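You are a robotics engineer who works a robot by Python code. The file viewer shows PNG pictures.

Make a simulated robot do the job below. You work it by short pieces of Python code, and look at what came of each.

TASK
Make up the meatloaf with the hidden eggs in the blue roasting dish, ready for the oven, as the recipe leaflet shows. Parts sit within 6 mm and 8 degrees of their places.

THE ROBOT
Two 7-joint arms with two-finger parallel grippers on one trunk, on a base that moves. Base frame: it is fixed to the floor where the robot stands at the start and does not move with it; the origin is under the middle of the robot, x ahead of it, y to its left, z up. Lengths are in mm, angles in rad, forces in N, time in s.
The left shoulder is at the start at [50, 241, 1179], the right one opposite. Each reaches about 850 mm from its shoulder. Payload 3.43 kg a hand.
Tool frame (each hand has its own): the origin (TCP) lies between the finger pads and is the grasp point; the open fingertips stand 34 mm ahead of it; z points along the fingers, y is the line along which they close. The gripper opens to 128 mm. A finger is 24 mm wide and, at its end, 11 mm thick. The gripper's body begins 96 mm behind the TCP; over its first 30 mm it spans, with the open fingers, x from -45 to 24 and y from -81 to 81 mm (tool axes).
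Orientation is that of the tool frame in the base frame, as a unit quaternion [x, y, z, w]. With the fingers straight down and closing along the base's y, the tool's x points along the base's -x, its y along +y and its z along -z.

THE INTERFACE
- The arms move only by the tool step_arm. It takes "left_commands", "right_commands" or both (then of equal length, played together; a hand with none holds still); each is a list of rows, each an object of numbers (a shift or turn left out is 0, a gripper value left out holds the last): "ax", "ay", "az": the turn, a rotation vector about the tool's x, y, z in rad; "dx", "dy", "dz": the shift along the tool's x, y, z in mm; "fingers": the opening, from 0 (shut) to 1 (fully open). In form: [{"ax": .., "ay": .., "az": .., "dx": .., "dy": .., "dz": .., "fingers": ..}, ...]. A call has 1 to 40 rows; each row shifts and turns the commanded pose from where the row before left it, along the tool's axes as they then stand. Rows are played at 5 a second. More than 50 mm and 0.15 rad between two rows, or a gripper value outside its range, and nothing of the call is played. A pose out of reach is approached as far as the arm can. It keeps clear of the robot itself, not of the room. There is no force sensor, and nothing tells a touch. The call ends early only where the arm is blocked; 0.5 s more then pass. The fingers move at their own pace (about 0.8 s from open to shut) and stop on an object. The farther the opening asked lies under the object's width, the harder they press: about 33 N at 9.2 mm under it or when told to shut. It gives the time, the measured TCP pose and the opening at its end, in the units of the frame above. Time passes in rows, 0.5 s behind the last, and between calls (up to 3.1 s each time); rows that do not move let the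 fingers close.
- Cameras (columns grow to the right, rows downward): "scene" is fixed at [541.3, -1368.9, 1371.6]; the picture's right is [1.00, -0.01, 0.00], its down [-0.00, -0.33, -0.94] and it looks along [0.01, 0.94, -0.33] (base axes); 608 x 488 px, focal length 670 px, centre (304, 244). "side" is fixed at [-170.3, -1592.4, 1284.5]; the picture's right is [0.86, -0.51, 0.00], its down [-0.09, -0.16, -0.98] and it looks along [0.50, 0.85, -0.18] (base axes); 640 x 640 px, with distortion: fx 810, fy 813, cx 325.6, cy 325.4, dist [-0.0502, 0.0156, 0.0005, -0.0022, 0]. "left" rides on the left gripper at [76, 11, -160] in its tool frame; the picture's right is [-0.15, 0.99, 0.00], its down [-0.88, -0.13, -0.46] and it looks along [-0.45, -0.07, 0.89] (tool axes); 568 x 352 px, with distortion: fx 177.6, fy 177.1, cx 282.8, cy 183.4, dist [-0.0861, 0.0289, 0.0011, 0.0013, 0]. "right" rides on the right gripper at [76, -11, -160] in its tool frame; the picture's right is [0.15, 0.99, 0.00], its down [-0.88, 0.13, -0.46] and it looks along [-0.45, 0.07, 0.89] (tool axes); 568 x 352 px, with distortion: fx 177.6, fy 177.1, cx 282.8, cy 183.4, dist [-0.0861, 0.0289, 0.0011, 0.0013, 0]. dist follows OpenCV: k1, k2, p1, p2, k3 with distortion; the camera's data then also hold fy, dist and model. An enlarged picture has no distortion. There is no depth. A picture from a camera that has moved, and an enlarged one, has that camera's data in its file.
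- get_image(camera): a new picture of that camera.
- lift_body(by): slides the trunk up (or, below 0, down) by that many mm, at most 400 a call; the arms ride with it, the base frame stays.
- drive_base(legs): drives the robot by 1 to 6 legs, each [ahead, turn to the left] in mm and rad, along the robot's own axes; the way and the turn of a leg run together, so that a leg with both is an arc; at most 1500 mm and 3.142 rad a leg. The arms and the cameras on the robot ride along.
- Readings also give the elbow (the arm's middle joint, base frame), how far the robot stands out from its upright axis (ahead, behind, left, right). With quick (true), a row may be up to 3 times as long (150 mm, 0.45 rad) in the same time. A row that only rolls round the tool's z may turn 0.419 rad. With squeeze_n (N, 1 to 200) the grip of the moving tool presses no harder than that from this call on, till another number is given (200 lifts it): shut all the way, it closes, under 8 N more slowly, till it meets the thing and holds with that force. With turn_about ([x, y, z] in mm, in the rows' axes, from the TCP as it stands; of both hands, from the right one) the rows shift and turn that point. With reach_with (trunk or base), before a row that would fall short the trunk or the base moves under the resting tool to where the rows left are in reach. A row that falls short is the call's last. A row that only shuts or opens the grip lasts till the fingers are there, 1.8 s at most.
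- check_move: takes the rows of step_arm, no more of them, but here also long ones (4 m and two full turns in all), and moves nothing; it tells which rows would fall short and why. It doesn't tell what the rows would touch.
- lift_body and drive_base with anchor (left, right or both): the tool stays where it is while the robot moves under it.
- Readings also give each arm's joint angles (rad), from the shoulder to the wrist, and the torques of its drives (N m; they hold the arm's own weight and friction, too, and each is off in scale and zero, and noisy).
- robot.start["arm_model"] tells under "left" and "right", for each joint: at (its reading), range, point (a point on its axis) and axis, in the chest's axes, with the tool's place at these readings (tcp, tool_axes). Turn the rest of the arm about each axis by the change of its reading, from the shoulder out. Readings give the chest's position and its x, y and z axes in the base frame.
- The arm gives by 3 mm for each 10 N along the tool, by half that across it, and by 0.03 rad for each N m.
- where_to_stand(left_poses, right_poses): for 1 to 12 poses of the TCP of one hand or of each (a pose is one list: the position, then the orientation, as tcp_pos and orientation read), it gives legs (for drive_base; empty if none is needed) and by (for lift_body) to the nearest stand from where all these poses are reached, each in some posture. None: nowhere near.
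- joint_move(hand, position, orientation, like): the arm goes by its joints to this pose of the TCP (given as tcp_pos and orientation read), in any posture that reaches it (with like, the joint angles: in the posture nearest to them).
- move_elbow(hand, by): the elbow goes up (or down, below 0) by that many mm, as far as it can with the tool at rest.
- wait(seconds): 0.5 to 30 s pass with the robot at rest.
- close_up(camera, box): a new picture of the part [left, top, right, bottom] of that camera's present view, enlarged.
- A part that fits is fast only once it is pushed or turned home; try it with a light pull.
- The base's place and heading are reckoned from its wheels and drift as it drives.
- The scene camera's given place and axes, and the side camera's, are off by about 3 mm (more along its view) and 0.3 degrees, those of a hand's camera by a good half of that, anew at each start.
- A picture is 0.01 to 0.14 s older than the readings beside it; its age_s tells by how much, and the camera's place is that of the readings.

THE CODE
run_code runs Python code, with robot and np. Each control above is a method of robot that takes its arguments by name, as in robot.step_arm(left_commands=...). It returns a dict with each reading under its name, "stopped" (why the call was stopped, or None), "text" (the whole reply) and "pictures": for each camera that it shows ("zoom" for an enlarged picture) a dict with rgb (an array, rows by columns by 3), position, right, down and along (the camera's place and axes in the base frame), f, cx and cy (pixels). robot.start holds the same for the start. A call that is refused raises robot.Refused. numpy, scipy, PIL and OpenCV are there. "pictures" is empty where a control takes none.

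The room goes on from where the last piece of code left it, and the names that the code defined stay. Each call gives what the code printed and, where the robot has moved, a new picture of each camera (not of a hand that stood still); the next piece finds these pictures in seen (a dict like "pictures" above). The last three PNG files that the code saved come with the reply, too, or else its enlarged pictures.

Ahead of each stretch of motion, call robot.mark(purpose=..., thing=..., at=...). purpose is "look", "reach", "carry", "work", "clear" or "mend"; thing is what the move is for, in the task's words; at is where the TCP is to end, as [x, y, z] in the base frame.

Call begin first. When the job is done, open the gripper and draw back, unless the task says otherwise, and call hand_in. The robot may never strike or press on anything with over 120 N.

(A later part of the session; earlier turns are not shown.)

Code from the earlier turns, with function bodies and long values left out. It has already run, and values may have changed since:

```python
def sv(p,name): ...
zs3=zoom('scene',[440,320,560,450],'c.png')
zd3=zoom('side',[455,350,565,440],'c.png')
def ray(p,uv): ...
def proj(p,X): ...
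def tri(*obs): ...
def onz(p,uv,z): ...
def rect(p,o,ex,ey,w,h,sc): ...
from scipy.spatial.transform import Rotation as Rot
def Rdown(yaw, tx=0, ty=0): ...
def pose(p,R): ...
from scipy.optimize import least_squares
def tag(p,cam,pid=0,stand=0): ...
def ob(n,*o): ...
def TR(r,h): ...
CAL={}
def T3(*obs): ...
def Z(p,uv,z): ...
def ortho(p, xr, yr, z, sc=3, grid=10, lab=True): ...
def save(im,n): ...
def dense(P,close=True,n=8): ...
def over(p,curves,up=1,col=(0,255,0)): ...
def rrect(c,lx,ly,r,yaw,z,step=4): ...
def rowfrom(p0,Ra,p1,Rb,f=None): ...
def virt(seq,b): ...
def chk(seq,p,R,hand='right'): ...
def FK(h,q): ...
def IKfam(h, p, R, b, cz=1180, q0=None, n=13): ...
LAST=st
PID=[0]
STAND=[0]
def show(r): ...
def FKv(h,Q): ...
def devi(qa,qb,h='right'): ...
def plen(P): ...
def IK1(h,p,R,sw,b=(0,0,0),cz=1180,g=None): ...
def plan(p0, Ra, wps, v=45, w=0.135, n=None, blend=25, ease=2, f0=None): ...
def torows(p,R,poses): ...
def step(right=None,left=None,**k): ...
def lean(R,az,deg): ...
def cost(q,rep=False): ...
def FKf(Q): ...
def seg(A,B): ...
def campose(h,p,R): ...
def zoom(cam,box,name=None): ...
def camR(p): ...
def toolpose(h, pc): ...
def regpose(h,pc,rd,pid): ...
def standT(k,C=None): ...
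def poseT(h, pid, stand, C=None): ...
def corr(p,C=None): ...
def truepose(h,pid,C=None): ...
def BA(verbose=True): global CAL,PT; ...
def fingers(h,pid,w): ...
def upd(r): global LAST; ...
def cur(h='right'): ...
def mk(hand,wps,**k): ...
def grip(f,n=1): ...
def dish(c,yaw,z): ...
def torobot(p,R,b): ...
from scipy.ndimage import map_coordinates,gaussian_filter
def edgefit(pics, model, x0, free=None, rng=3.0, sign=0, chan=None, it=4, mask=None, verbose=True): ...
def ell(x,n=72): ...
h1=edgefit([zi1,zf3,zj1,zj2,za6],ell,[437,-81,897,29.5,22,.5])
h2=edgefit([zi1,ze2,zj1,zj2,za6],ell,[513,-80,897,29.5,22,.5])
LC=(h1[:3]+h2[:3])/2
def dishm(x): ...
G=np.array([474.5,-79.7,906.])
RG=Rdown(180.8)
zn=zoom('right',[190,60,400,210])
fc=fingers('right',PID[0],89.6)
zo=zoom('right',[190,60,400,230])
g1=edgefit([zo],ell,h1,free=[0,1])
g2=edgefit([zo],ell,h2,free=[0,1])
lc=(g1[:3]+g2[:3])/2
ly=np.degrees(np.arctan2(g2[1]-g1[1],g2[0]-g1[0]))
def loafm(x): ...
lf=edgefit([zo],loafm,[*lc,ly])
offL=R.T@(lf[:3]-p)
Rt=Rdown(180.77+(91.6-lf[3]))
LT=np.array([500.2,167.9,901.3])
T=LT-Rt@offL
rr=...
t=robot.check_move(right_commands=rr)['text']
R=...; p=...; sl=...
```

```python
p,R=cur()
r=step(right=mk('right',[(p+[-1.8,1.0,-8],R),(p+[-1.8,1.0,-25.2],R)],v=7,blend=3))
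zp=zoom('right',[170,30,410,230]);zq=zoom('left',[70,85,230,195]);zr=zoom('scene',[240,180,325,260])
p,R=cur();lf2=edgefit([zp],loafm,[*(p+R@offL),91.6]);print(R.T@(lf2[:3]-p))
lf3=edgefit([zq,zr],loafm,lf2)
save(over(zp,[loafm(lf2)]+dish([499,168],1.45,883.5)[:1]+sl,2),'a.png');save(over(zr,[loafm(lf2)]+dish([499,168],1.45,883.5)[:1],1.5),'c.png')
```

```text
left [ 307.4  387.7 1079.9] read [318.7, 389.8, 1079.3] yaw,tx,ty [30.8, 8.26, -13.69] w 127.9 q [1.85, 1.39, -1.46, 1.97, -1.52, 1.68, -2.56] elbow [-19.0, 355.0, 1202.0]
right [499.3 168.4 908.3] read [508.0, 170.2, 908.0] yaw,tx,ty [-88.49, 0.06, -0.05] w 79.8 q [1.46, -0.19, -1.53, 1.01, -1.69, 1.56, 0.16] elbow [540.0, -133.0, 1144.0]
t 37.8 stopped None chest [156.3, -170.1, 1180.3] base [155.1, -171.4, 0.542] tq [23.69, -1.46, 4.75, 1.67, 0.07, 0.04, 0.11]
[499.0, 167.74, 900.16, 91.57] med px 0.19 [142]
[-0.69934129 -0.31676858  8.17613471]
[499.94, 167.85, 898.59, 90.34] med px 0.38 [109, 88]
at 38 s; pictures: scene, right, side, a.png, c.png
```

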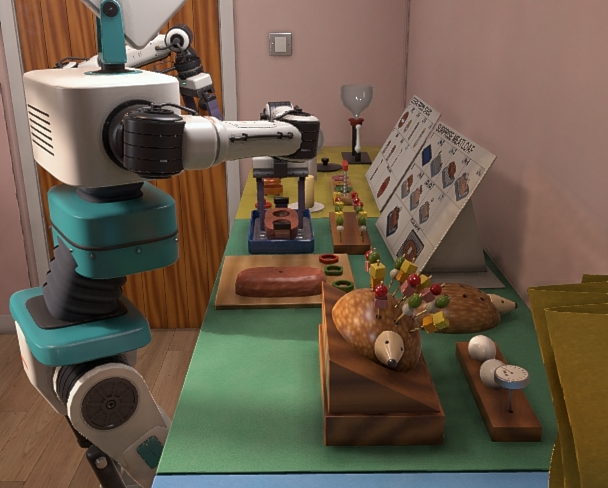

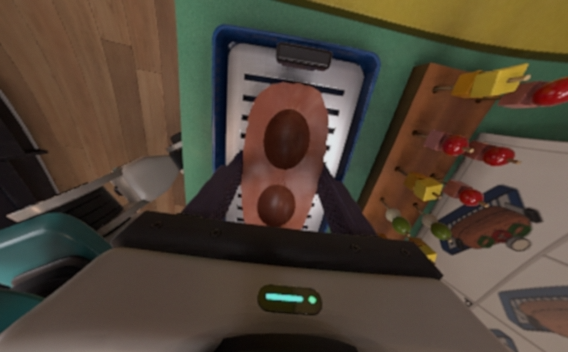

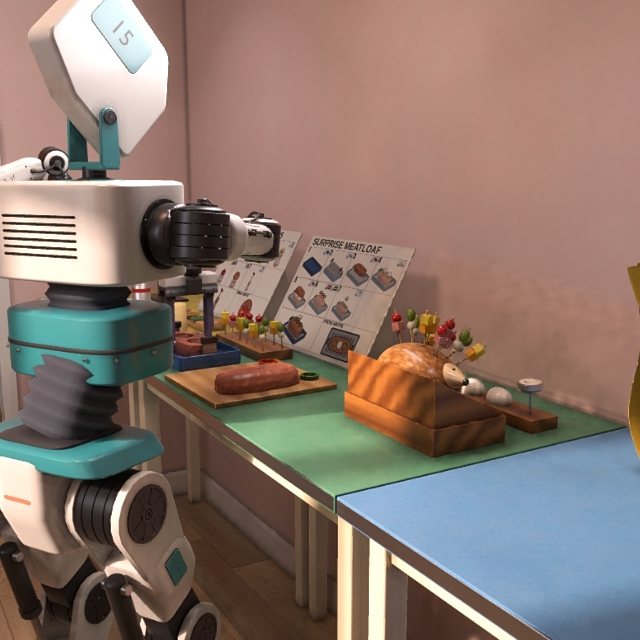

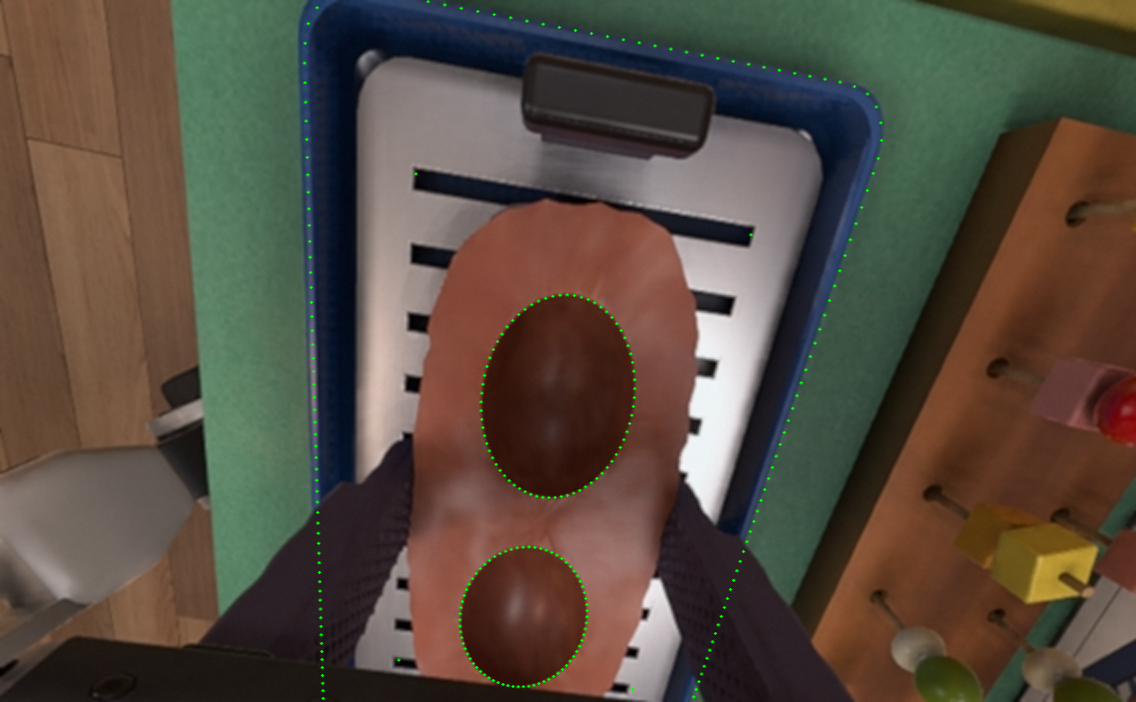

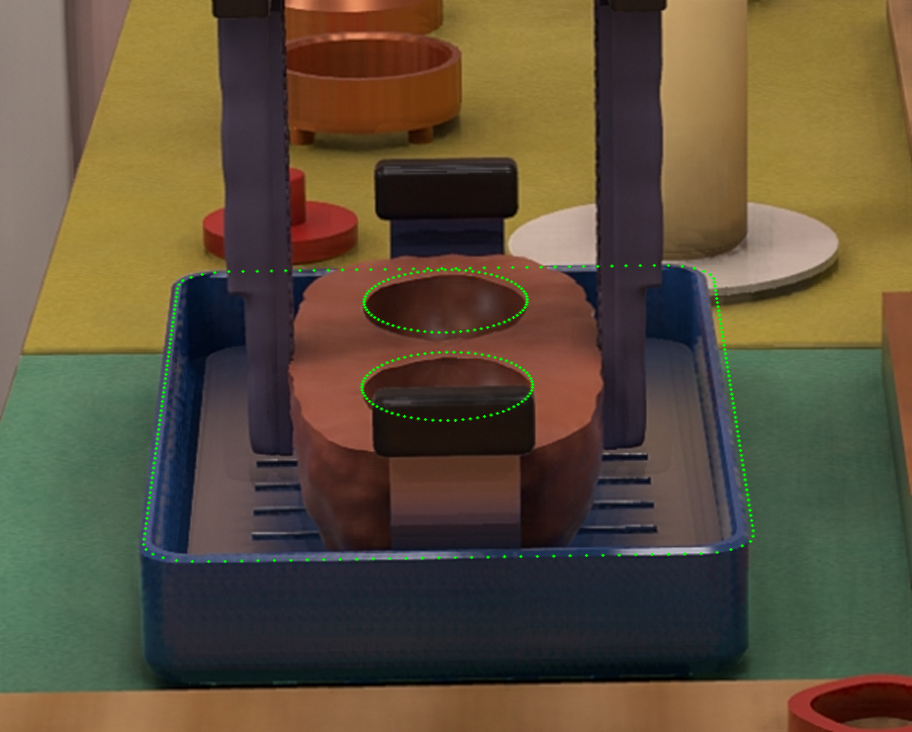

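```python
p,R=cur()
r=step(right=mk('right',[(p+[0,0,-2.5],R)],n=2))
zq=zoom('left',[70,85,230,195]);zr=zoom('scene',[240,180,325,260])
lf3=edgefit([zq,zr],loafm,[499.3,167.8,898,91.6],free=[0,1,2])
zs_=zoom('scene',[445,325,545,405]);zd_=zoom('side',[450,360,555,425])
def sil(p,c,a,b,yaw,n=60):
    # outline of an ellipsoid (a along yaw, b across) as seen from p
    o=corr(p)['position'];M=Rot.from_euler('z',yaw,degrees=True).as_matrix()@np.diag([a,b,b]);e=np.linalg.solve(M,o-c);d=np.linalg.norm(e)
    u=np.cross(e,[0,0,1.]);u/=np.linalg.norm(u);v=np.cross(e/d,u);t=np.linspace(0,2*np.pi,n,endpoint=False)[:,None]
    return c+(e/d**2+np.sqrt(1-1/d**2)*(u*np.cos(t)+v*np.sin(t)))@M.T
for n in('thole','dial','blk1','blk2','blk3','sk8','sk9','sk10'): print(n,np.round(PT[n],1))
E1=T3((zs3,(237,108)),(zd3,(103,283)))[0];E2=T3((zs3,(282,203)),(zd3,(257,337)))[0];print(E1,E2)
save(over(zs3,[sil(zs3,e,28,21,90) for e in(E1,E2)],1.5),'a.png');save(over(zd3,[sil(zd3,e,28,21,90) for e in(E1,E2)],1.5),'b.png')
```

```text
left [ 307.3  387.3 1080.1] read [317.2, 389.5, 1079.9] yaw,tx,ty [30.79, 8.28, -13.7] w 127.9 q [1.85, 1.39, -1.46, 1.97, -1.52, 1.68, -2.56] elbow [-19.0, 355.0, 1202.0]
right [499.3 168.2 908.8] read [507.5, 171.0, 907.6] yaw,tx,ty [-88.38, 0.17, -0.05] w 79.8 q [1.46, -0.19, -1.53, 1.0, -1.69, 1.56, 0.16] elbow [537.0, -128.0, 1146.0]
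t 38.2 stopped None chest [156.1, -170.5, 1180.3] base [155.1, -171.4, 0.542] tq [20.28, -1.52, 4.18, 1.07, -0.05, -0.28, 0.09]
[498.95, 167.82, 898.56, 91.6] med px 0.7 [81, 118]
thole [ 815.4 -616.5  872.2]
dial [ 812.1 -616.4  929.9]
blk1 [ 783.9 -651.1  872.3]
blk2 [ 845.6 -652.2  872.4]
blk3 [ 783.9 -652.5  851.8]
sk8 [ 746.7 -493.6 1003.1]
sk9 [ 746.6 -540.4 1002.9]
sk10 [ 736.8 -586.1  995.9]
[ 819.1 -460.6  880. ] [ 816.1 -537.3  881. ]
at 38 s; pictures: scene, side, a.png, b.png
```

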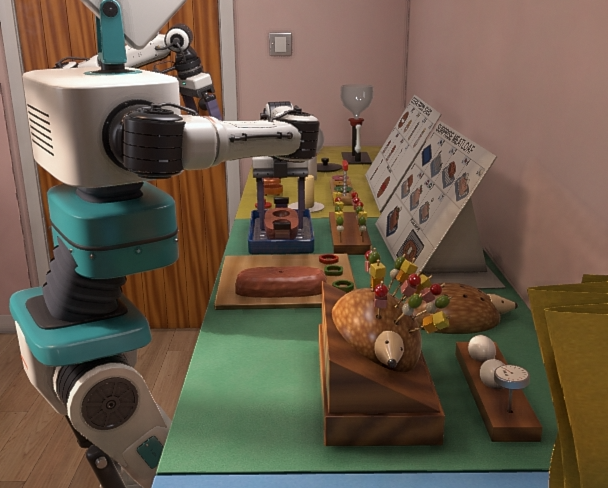

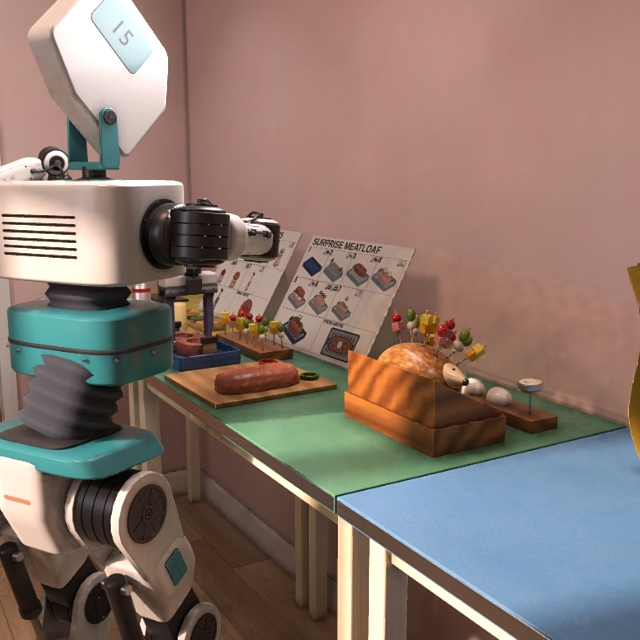

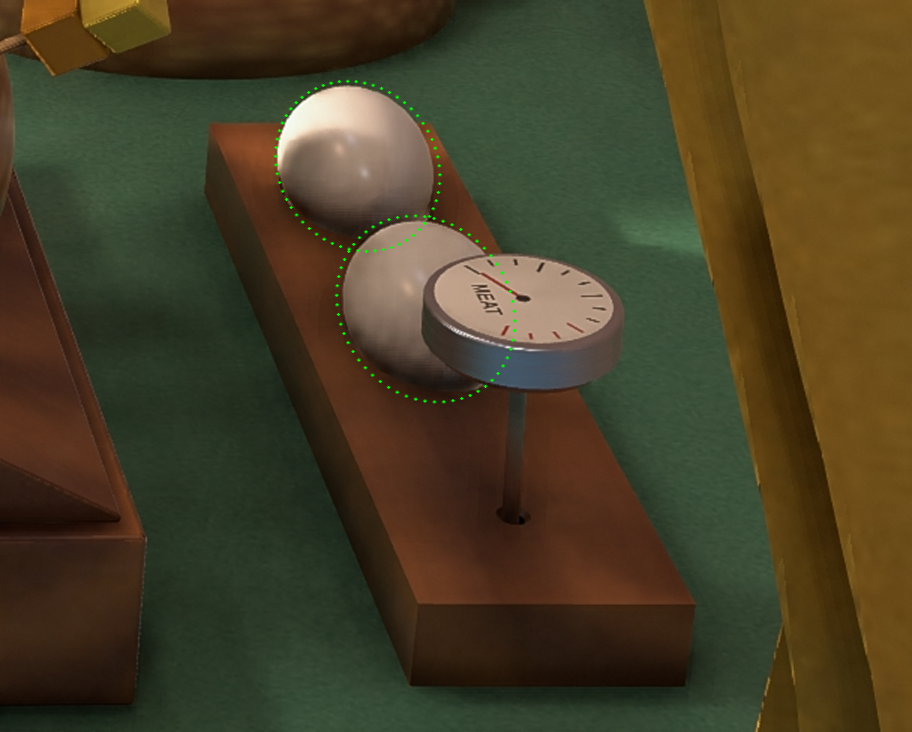

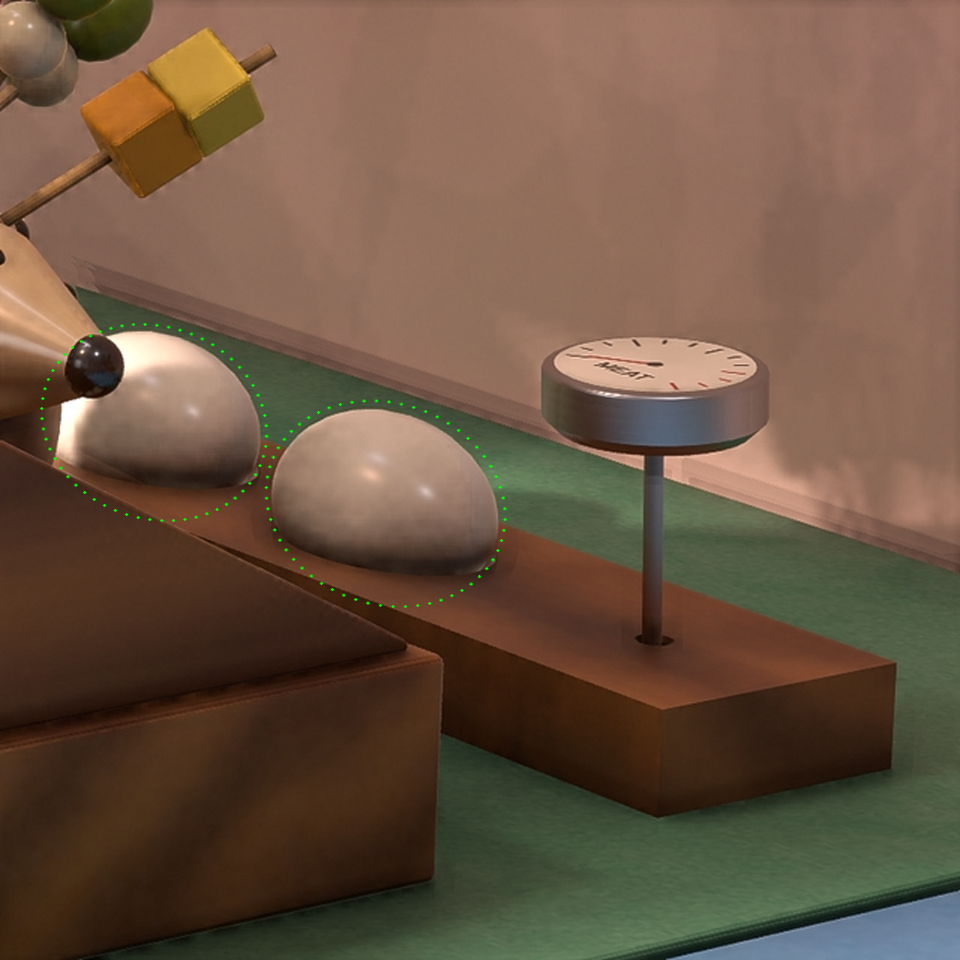

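```python
p,R=cur();RE=Rdown(-91.3)
H=np.array([819,-461,965.])
rr=grip(.74)+mk('right',[(p+[0,0,62],R,.74),(np.array([560,50,1020.]),R,.47),(np.array([819,-400,1035.]),RE,.47),(H+[0,0,40],RE,.47),(H,RE,.47)],v=45,ease=2,blend=25)
t=robot.check_move(right_commands=rr)['text'];print(len(rr),t)
if t.startswith('every'):
    robot.mark(purpose='clear',thing='lower loaf half',at=(p+[0,0,62]).tolist())
    robot.mark(purpose='reach',thing='first egg',at=[819,-461,910])
    r=step(right=rr)
    zt=zoom('right',[200,70,380,210],'a.png');zu=zoom('side',[330,170,560,430],'b.png');zv=zoom('left',[70,85,230,195],'c.png');zw=zoom('scene',[240,180,325,260])
    lf3=edgefit([zv,zw],loafm,[499.3,167.8,898.6,91.6])
```

```text
22 every row is in reach
left [ 307.2  387.6 1080. ] read [317.2, 389.8, 1079.7] yaw,tx,ty [30.81, 8.27, -13.69] w 127.9 q [1.85, 1.4, -1.46, 1.97, -1.53, 1.67, -2.56] elbow [-20.0, 357.0, 1206.0]
right [ 818.8 -457.2  963.9] read [818.5, -461.6, 963.4] yaw,tx,ty [-91.25, -0.03, 0.29] w 60.4 q [1.47, 1.4, -1.39, 1.31, -1.61, 1.65, -1.08] elbow [542.0, -570.0, 1176.0]
t 43.5 stopped None chest [156.4, -170.2, 1181.6] base [155.1, -171.4, 0.542] tq [12.37, 0.79, 4.85, 1.15, 0.13, 0.09, 0.12]
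[500.81, 168.36, 898.64, 91.62] med px 0.35 [142, 55]
at 44 s; pictures: scene, right, side, a.png, b.png, c.png
```

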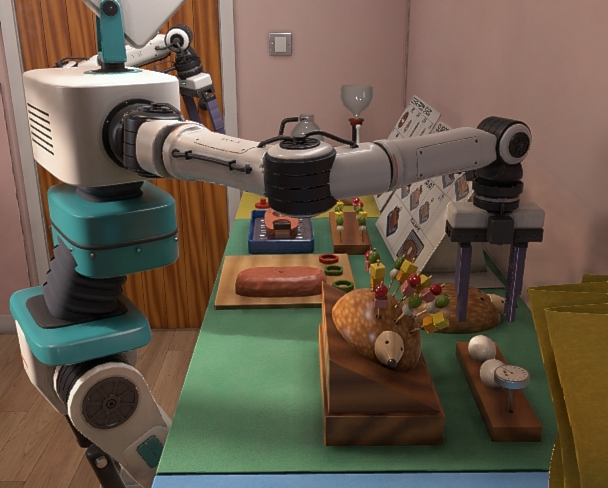

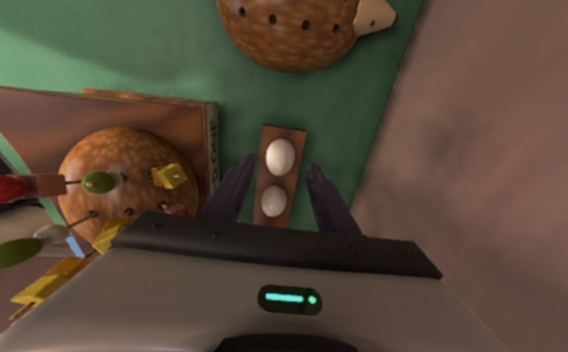

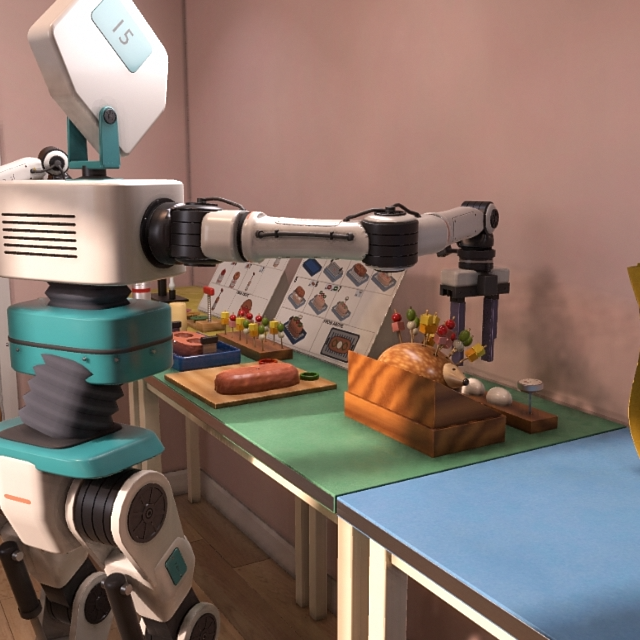

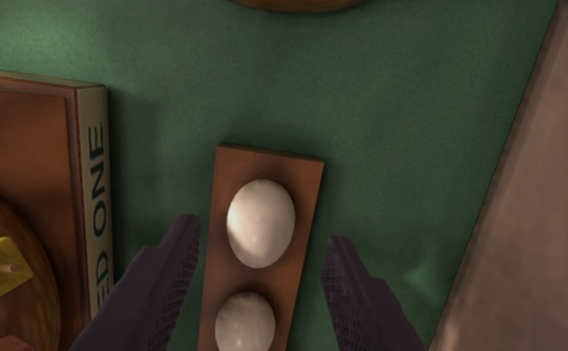

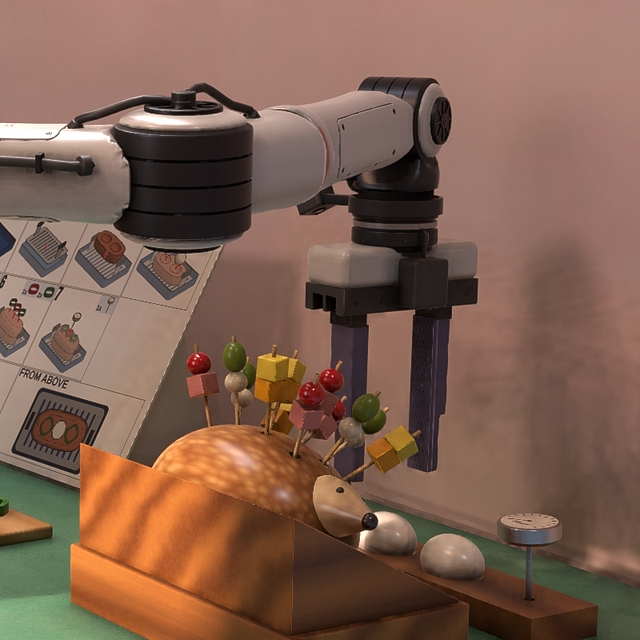

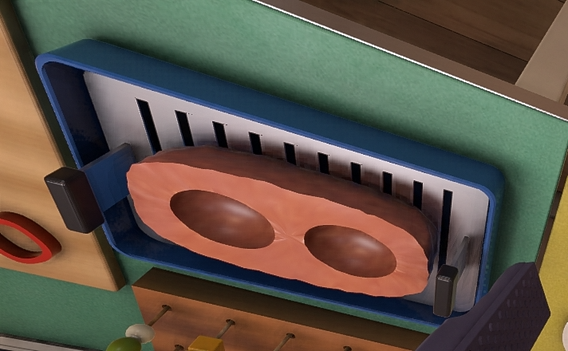

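```python
zx=zoom('scene',[415,185,560,345]);zy=zoom('right',[240,115,320,225]);zz=zoom('side',[430,255,530,375])
t,R=cur()
def box(hw,z0,z1,x0=-24,x1=24):
    return [t+dense([(x0,-hw,z),(x1,-hw,z),(x1,hw,z),(x0,hw,z)],n=14)@R.T for z in(z0,z1)]
save(over(zx,fingers('right',PID[0],60.4)+box(62,-96,-112),2),'a.png');save(over(zz,fingers('right',PID[0],60.4)+box(62,-96,-112),1.5),'b.png')
def eggfit(pics,x0,free,mask=None,rng=3):
    # joint fit of an ellipsoid's outline in several pictures
    x=np.array(x0,float);ims=[gaussian_filter(p['rgb'].astype(float),(1,1,0)) for p in pics];qs_=[corr(p) for p in pics]
    for k in range(4):
        tg=[]
        for j,(p,q,im) in enumerate(zip(pics,qs_,ims)):
            X=sil(p,x[:3],*x[3:]);uv=proj(q,X);tt=np.roll(uv,-1,0)-np.roll(uv,1,0);tt/=np.linalg.norm(tt,axis=1)[:,None];n=np.c_[tt[:,1],-tt[:,0]]
            w=max(rng*q['f']/np.linalg.norm(x[:3]-q['position'])/(1+k*.6),2.5);s=np.linspace(-w,w,41);U=uv[:,None]+n[:,None]*s[None,:,None]
            g=np.linalg.norm(np.gradient(np.stack([map_coordinates(im[...,c],[U[...,1],U[...,0]],order=1,mode='nearest') for c in range(3)],-1),s,axis=1),axis=-1)
            i=g.argmax(1);ok=(i>0)&(i<40)&(g.max(1)>2)
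            if mask is not None: ok&=mask(j,X,x)
            tg.append((ok,uv+n*s[i][:,None],n))
        def res(y):
            z=x.copy();z[free]=y;return np.concatenate([((proj(q,sil(p,z[:3],*z[3:]))-t_)*n).sum(1)[ok] for p,q,(ok,t_,n) in zip(pics,qs_,tg)])
        s_=least_squares(res,x[free],loss='cauchy',f_scale=.7);x[free]=s_.x
    print(np.round(x,2).tolist(),'med',round(float(np.median(np.abs(s_.fun))),2));return x
top=lambda j,X,x:X[:,2]>x[2]-4
e2=eggfit([zs3,zd3],[*E2,27.5,20,88.7],[0,1,2,3,4],top);e1=eggfit([zs3,zd3],[*E1,*e2[3:]],[0,1,2],top)
e1r=eggfit([zy],e1,[0,1,3,4,5],rng=5);e2r=eggfit([zy],e2,[0,1,5],rng=5)
save(over(zy,[sil(zy,e[:3],*e[3:]) for e in(e1r,e2r)]+fingers('right',PID[0],60.4),2),'c.png')
```

```text
[817.21, -535.7, 879.56, 26.94, 20.05, 88.7] med 0.41
[818.61, -460.49, 879.45, 26.94, 20.05, 88.7] med 0.32
[817.25, -462.54, 879.45, 27.02, 20.12, 89.14] med 0.4
[815.64, -537.74, 879.56, 26.94, 20.05, 87.53] med 0.33
at 44 s; pictures: a.png, b.png, c.png
```

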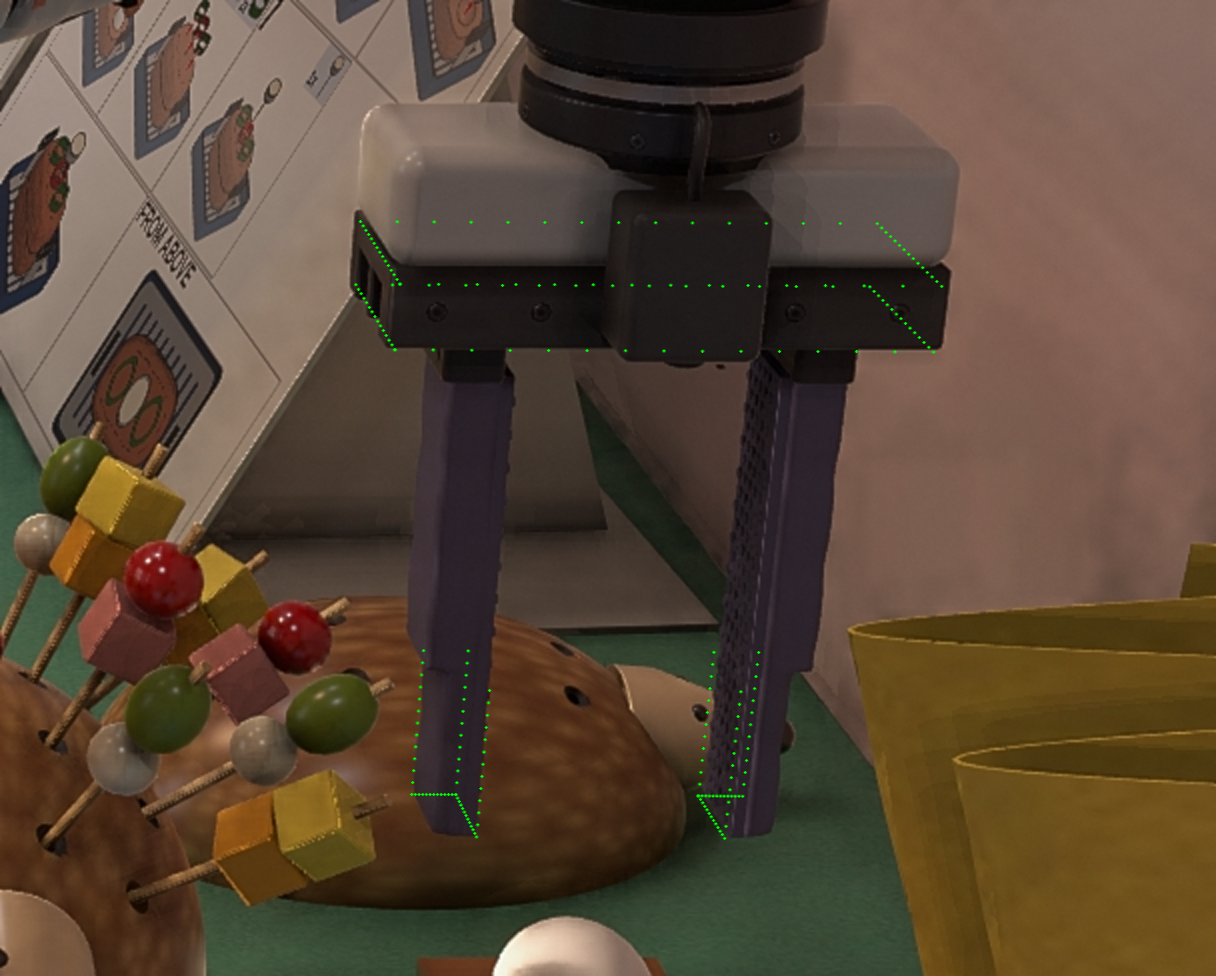

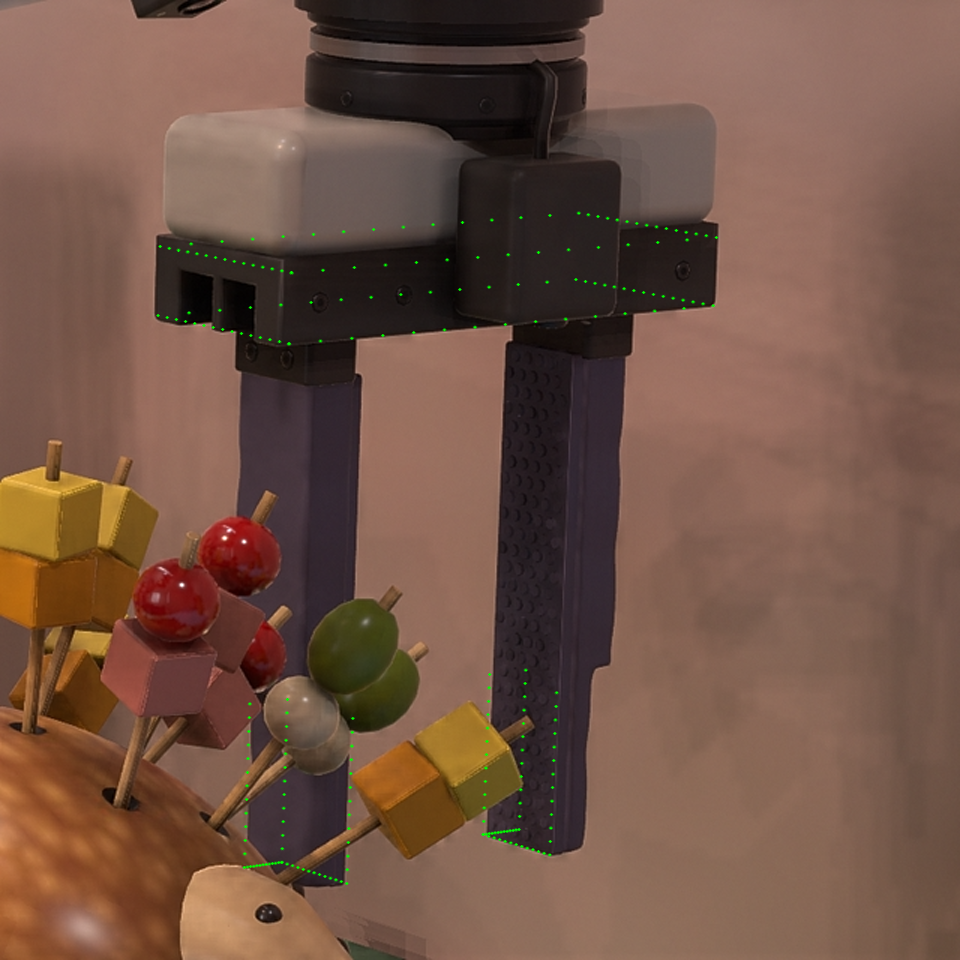

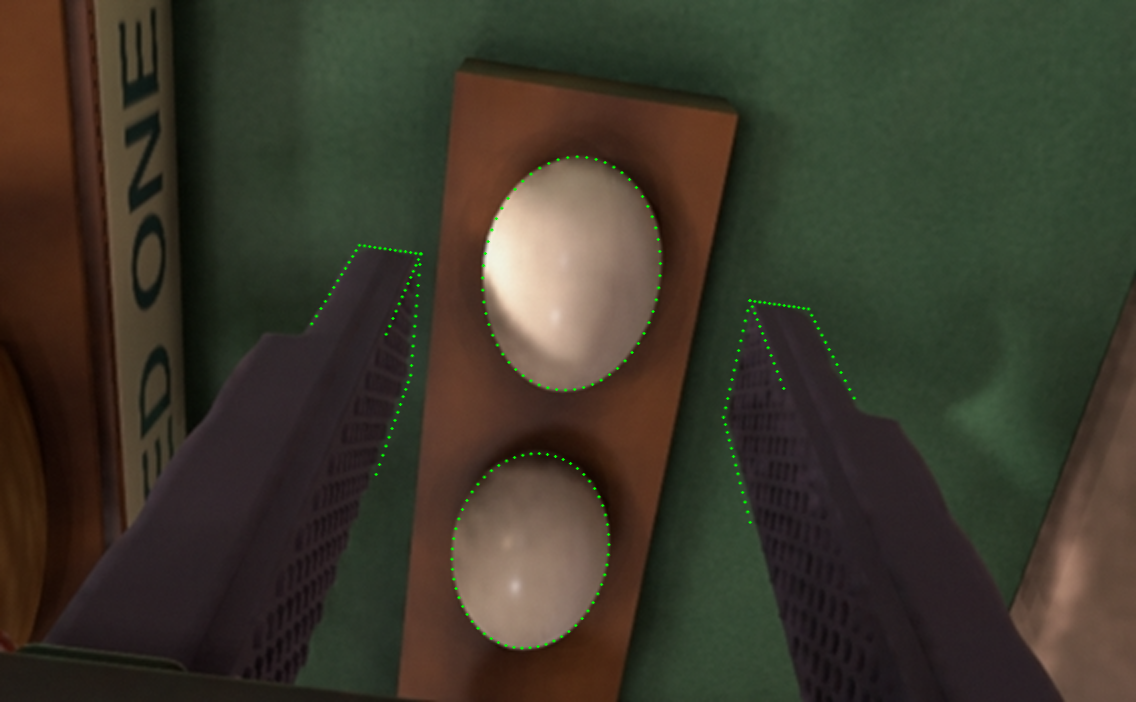

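```python
p,R=cur();RE=Rdown(-91.1);G=np.array([817.4,-462.3,909.]);G[0]+=0.2
robot.mark(purpose='reach',thing='first egg',at=G.tolist())
r=step(right=mk('right',[(G+[0,0,30],RE),(G,RE)],v=14,blend=8)+grip(0),squeeze_n=10)
zy=zoom('right',[230,110,340,225]);zx=zoom('scene',[430,300,530,385])
e1r=eggfit([zy],[*cur()[0][:2],879.5,27,20.05,89],[0,1,5],rng=4,mask=lambda j,X,x:np.abs(X[:,1]-x[1])>12)
p,R=cur();offE=R.T@(e1r[:3]-p);print(offE)
save(over(zy,[sil(zy,e1r[:3],*e1r[3:])],2),'a.png');save(over(zx,fingers('right',PID[0],40),1.5),'b.png')
```

```text
left [ 307.3  387.6 1079.9] read [317.3, 389.8, 1079.7] yaw,tx,ty [30.8, 8.26, -13.69] w 127.9 q [1.85, 1.4, -1.46, 1.97, -1.53, 1.67, -2.56] elbow [-20.0, 357.0, 1206.0]
right [ 816.1 -465.1  906.8] read [818.0, -469.7, 906.3] yaw,tx,ty [-91.39, -0.12, -0.33] w 38.1 q [1.35, 1.42, -1.44, 1.31, -1.58, 1.48, -1.1] elbow [538.0, -579.0, 1168.0]
t 47.2 stopped None chest [156.4, -170.2, 1181.6] base [155.1, -171.4, 0.542] tq [12.6, 1.53, 5.01, 0.22, 0.01, 0.09, 0.07]
[816.24, -461.87, 879.5, 27.0, 20.05, 88.58] med 0.47
[ 3.24774704 -0.13755984 27.30829055]
at 47 s; pictures: scene, right, side, a.png, b.png
```

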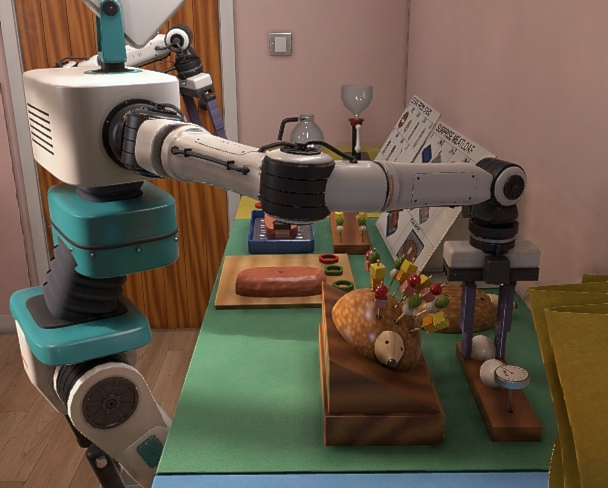

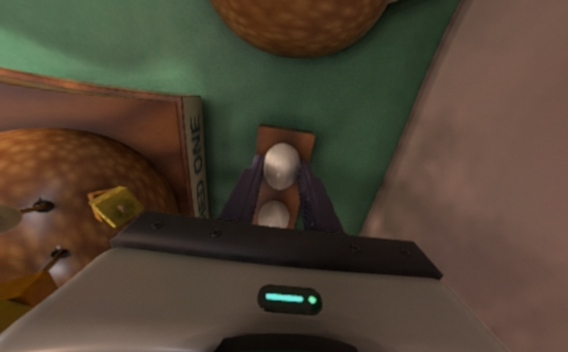

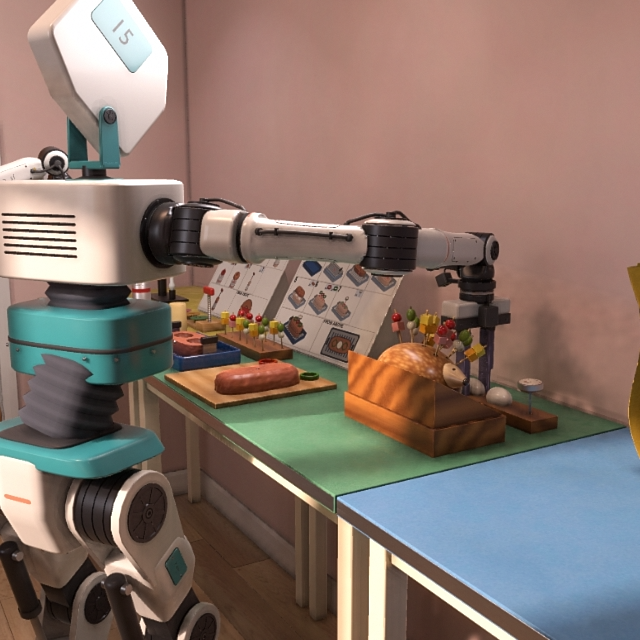

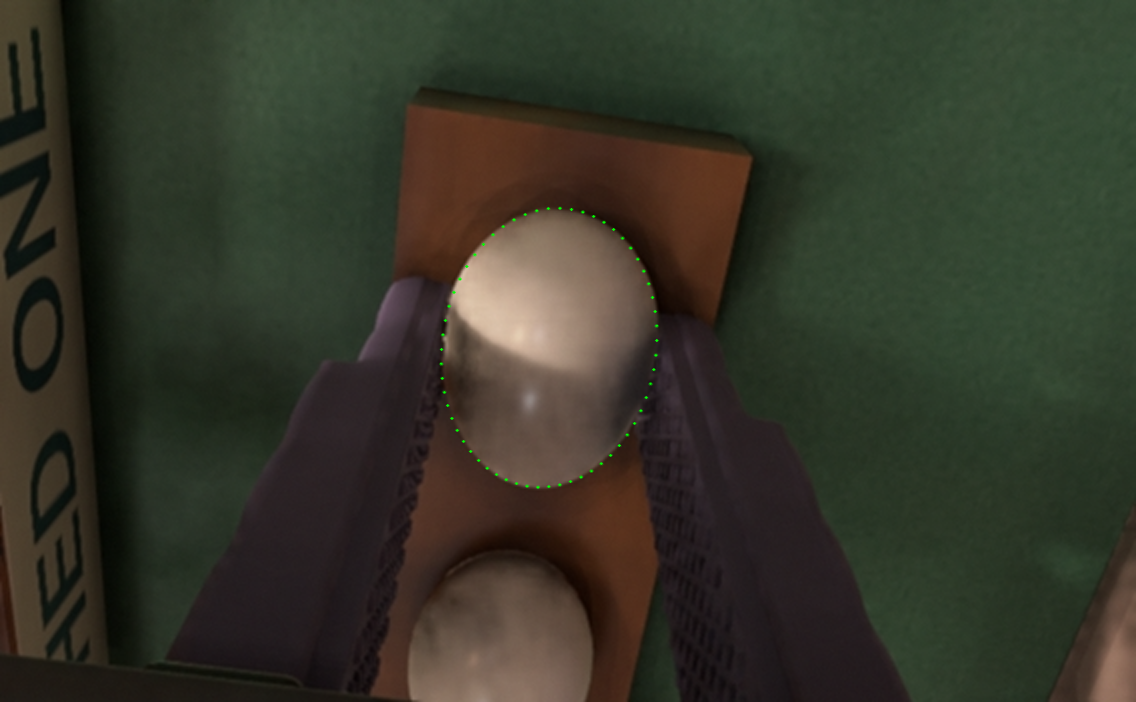

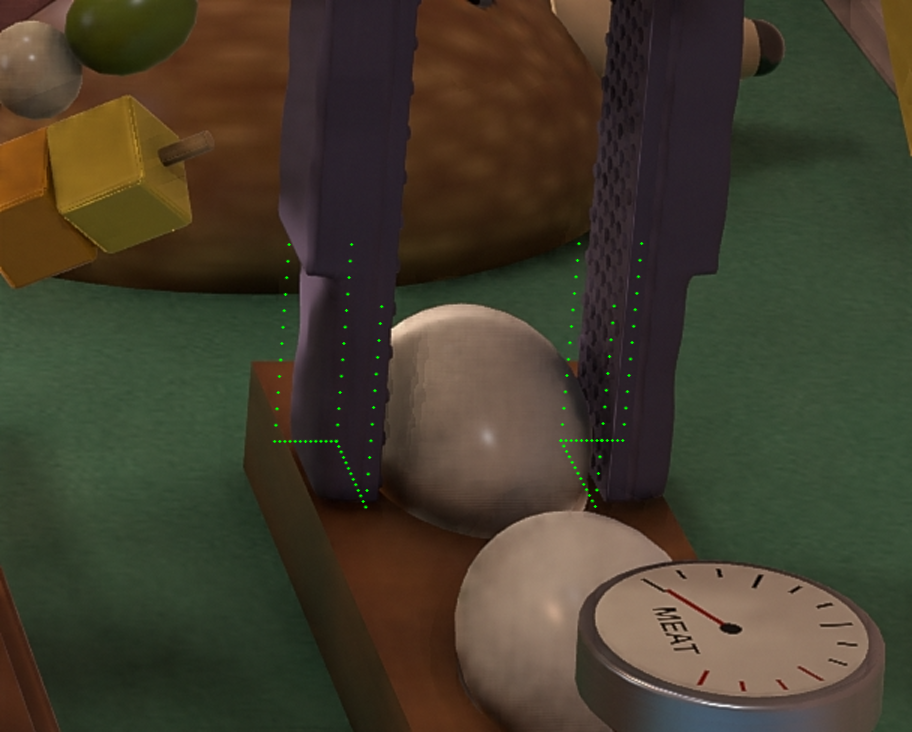

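```python
LF=np.array([499.8,168.2,898.7,91.6]);dL=38*np.array([np.cos(np.radians(LF[3])),np.sin(np.radians(LF[3])),0])
p,R=cur();Rt=Rdown(-91.39+(91.6-88.8));T=LF[:3]+dL-Rt@offE;print(T)
rr=mk('right',[(p+[1,0,50],R),(np.array([815,-390,1025.]),R),(np.array([540,110,1010.]),Rt),(T+[0,-3,55],Rt),(T+[0,0,27],Rt)],v=42,ease=3,blend=22)
t=robot.check_move(right_commands=rr+torows(T+[0,0,27],Rt,[(T+[0,4,3],Rt,None)]))['text'];print(len(rr),t)
if t.startswith('every'):
    robot.mark(purpose='carry',thing='first egg',at=(T+[0,0,6]).tolist())
    r=step(right=rr)
    zp=zoom('right',[200,90,380,230]);zq=zoom('left',[90,100,220,200]);zr=zoom('scene',[245,170,320,250])
    p,R=cur();ee=eggfit([zp],[*(p+R@offE),27,20.05,91.6],[0,1,2,5],rng=3,mask=lambda j,X,x:np.abs(X[:,1]-x[1])>10);print(R.T@(ee[:3]-p))
    for z,n in((zp,'a.png'),(zq,'b.png'),(zr,'c.png')): save(over(z,[loafm(LF),sil(z,ee[:3],*ee[3:])],2),n)
```

```text
[498.95641212 202.9418056  926.00829055]
24 right hand would fall short: row 23, 25 (row 23: the arm would meet the robot's body; short by 11.0 mm and 0.0 rad; no clear posture reaches the last pose from here; it does with the base 100.0 mm ahead and 0.0 to the left; it does with the tool turned by [0.175, 0.192, 0.0] rad about the base axes; with reach_with the robot looks for a place from which the rows are in reach)
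at 47 s; pictures: scene, side
```

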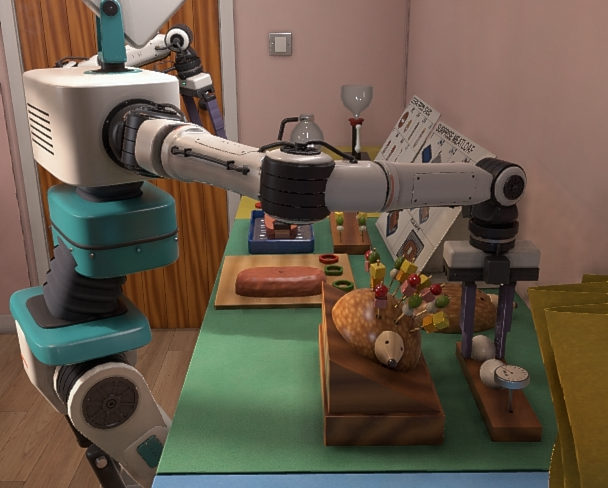

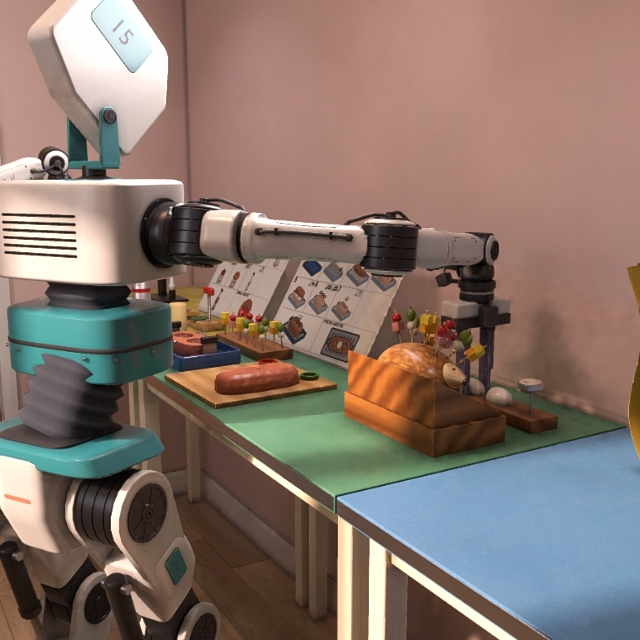

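```python
Qs,ss=standT(1);bx=np.array([*LAST['robot x, y, heading'][:2],0]);B=Qs@bx+ss;hd=LAST['robot x, y, heading'][2]+CAL['stand',1][2]*1e-3;print(B,hd)
def moved(P,Rm,a,d):
    # where a world pose lies for the robot if the base first drove the leg [a,d]
    Bn=B+a*np.array([np.cos(hd+d/2),np.sin(hd+d/2),0]);Q=Rot.from_euler('z',-d).as_matrix()
    return B+Q@(np.array(P,float)-Bn),Q@Rm
p,R=cur()
s1=[((815,-390,1025),-90),((499,206,990),-88.4),((499,208,926),-88.4),((499,216,965),-88.4),((499,216,1010),-88.4),((817,-400,1030),-91),((817,-537,990),-91),((817,-537,906),-91),((817,-537,990),-91),((812,-617,990),-91),((812,-617,945),-91),((812,-617,1050),-91),((815,-390,1050),-90),((499,168,1050),-90)]
s2=[((815,-390,1025),-90),((501,130,990),-88.4),((505,-178,990),-180),((505,-178,903),-180),((505,-178,990),-180),((499,168,1000),-88),((624,-178,960),-90),((624,-178,895),-90),((605,-29,960),-90),((605,-29,895),-90)]
for a,d in[(0,.04),(0,.07),(0,.1),(-10,.1),(-15,.14)]:
    print(a,d)
    for s in(s1,s2): print('   ',chk([(p+[0,0,50],R)]+[moved(P,Rdown(y),a,d) for P,y in s],p,R)[:150])
```

```text
[ 152.21501901 -176.63785621    0.        ] 0.5547980186841382
0 0.04
    right hand would fall short: row 5, 6 (row 5: the arm would meet the robot's body; short by 21.0 mm and 0.0 rad; another posture of the arm reaches th
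    every row is in reach
0 0.07
    every row is in reach
    every row is in reach
0 0.1
    every row is in reach
    every row is in reach
-10 0.1
    every row is in reach
    every row is in reach
-15 0.14
    every row is in reach
    every row is in reach
at 47 s; pictures: scene, side
```

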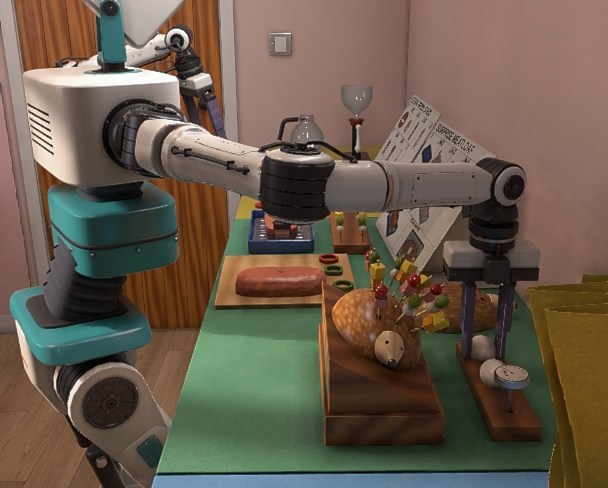

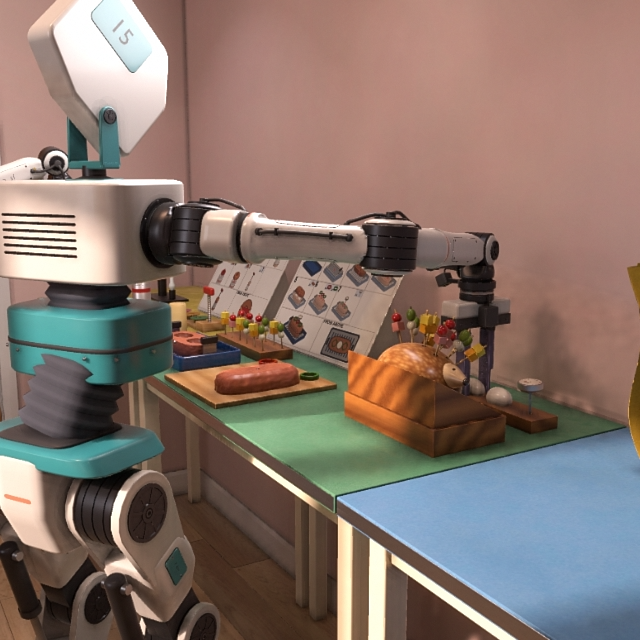

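```python
p,R=cur();Tm,Rm=moved(T+[0,0,52],Rt,0,.1);print(Tm)
rr=mk('right',[(p+[1,0,50],R),(np.array([815,-390,1025.]),R),(np.array([570,60,1005.]),Rm),(Tm,Rm)],v=42,ease=3,blend=22)
t=robot.check_move(right_commands=rr)['text'];print(len(rr),t)
if t.startswith('every'):
    robot.mark(purpose='carry',thing='first egg',at=(T+[0,0,6]).tolist())
    r=step(right=rr)
    if r['right_grip_width']>30 and not r['stopped']:
        r=robot.drive_base(legs=[[0,0.1]]);STAND[0]=2;CAL['stand',2]=CAL['stand',1].copy();upd(r)
    zp=zoom('right',[190,70,390,230]);zq=zoom('left',[55,75,225,200]);zr=zoom('scene',[245,160,325,255])
    p,R=cur();ee=eggfit([zp],[*(p+R@offE),27,20.05,91.6],[0,1,2,5],rng=3,mask=lambda j,X,x:np.abs(X[:,1]-x[1])>10);print(R.T@(ee[:3]-p))
    for z,n in((zp,'a.png'),(zq,'b.png'),(zr,'c.png')): save(over(z,[loafm(LF),sil(z,ee[:3],*ee[3:])]+sl,2),n)
```

```text
[535.11888395 166.42911038 978.00829055]
22 every row is in reach
left [ 307.3  387.7 1079.8] read [317.2, 389.9, 1079.6] yaw,tx,ty [30.8, 8.27, -13.67] w 127.9 q [1.91, 1.39, -1.5, 1.96, -1.51, 1.68, -2.57] elbow [-20.0, 358.0, 1203.0]
right [532.9 165.8 980.4] read [541.7, 165.6, 980.4] yaw,tx,ty [-94.07, 0.03, 0.26] w 38.1 q [1.61, -0.17, -1.48, 0.93, -1.58, 1.66, 0.16] elbow [544.0, -132.0, 1190.0]
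t 52.0 stopped None chest [156.4, -169.7, 1175.5] base [155.1, -171.4, 0.542] tq [22.62, 0.04, 4.24, 0.49, -0.13, 0.03, 0.17]
left [ 251.5  399.7 1078.9] read [261.1, 402.6, 1080.5] yaw,tx,ty [36.44, 9.45, -12.86] w 127.9 q [1.91, 1.39, -1.5, 1.96, -1.51, 1.68, -2.57] elbow [-70.0, 338.0, 1203.0]
right [498.5 200.  982.3] read [507.4, 200.3, 980.1] yaw,tx,ty [-88.45, -0.04, 0.29] w 38.1 q [1.61, -0.16, -1.48, 0.94, -1.58, 1.66, 0.16] elbow [542.0, -98.0, 1188.0]
t 53.0 stopped None chest [156.9, -170.1, 1175.5] base [156.3, -173.8, 0.639] tq [23.19, -0.28, 4.6, 0.91, 0.1, -0.02, 0.1]
[497.98, 203.54, 955.47, 27.0, 20.05, 91.2] med 0.25
[ 3.57426653 -0.28740951 26.82164543]
at 53 s; pictures: scene, right, left, side, a.png, b.png, c.png
```

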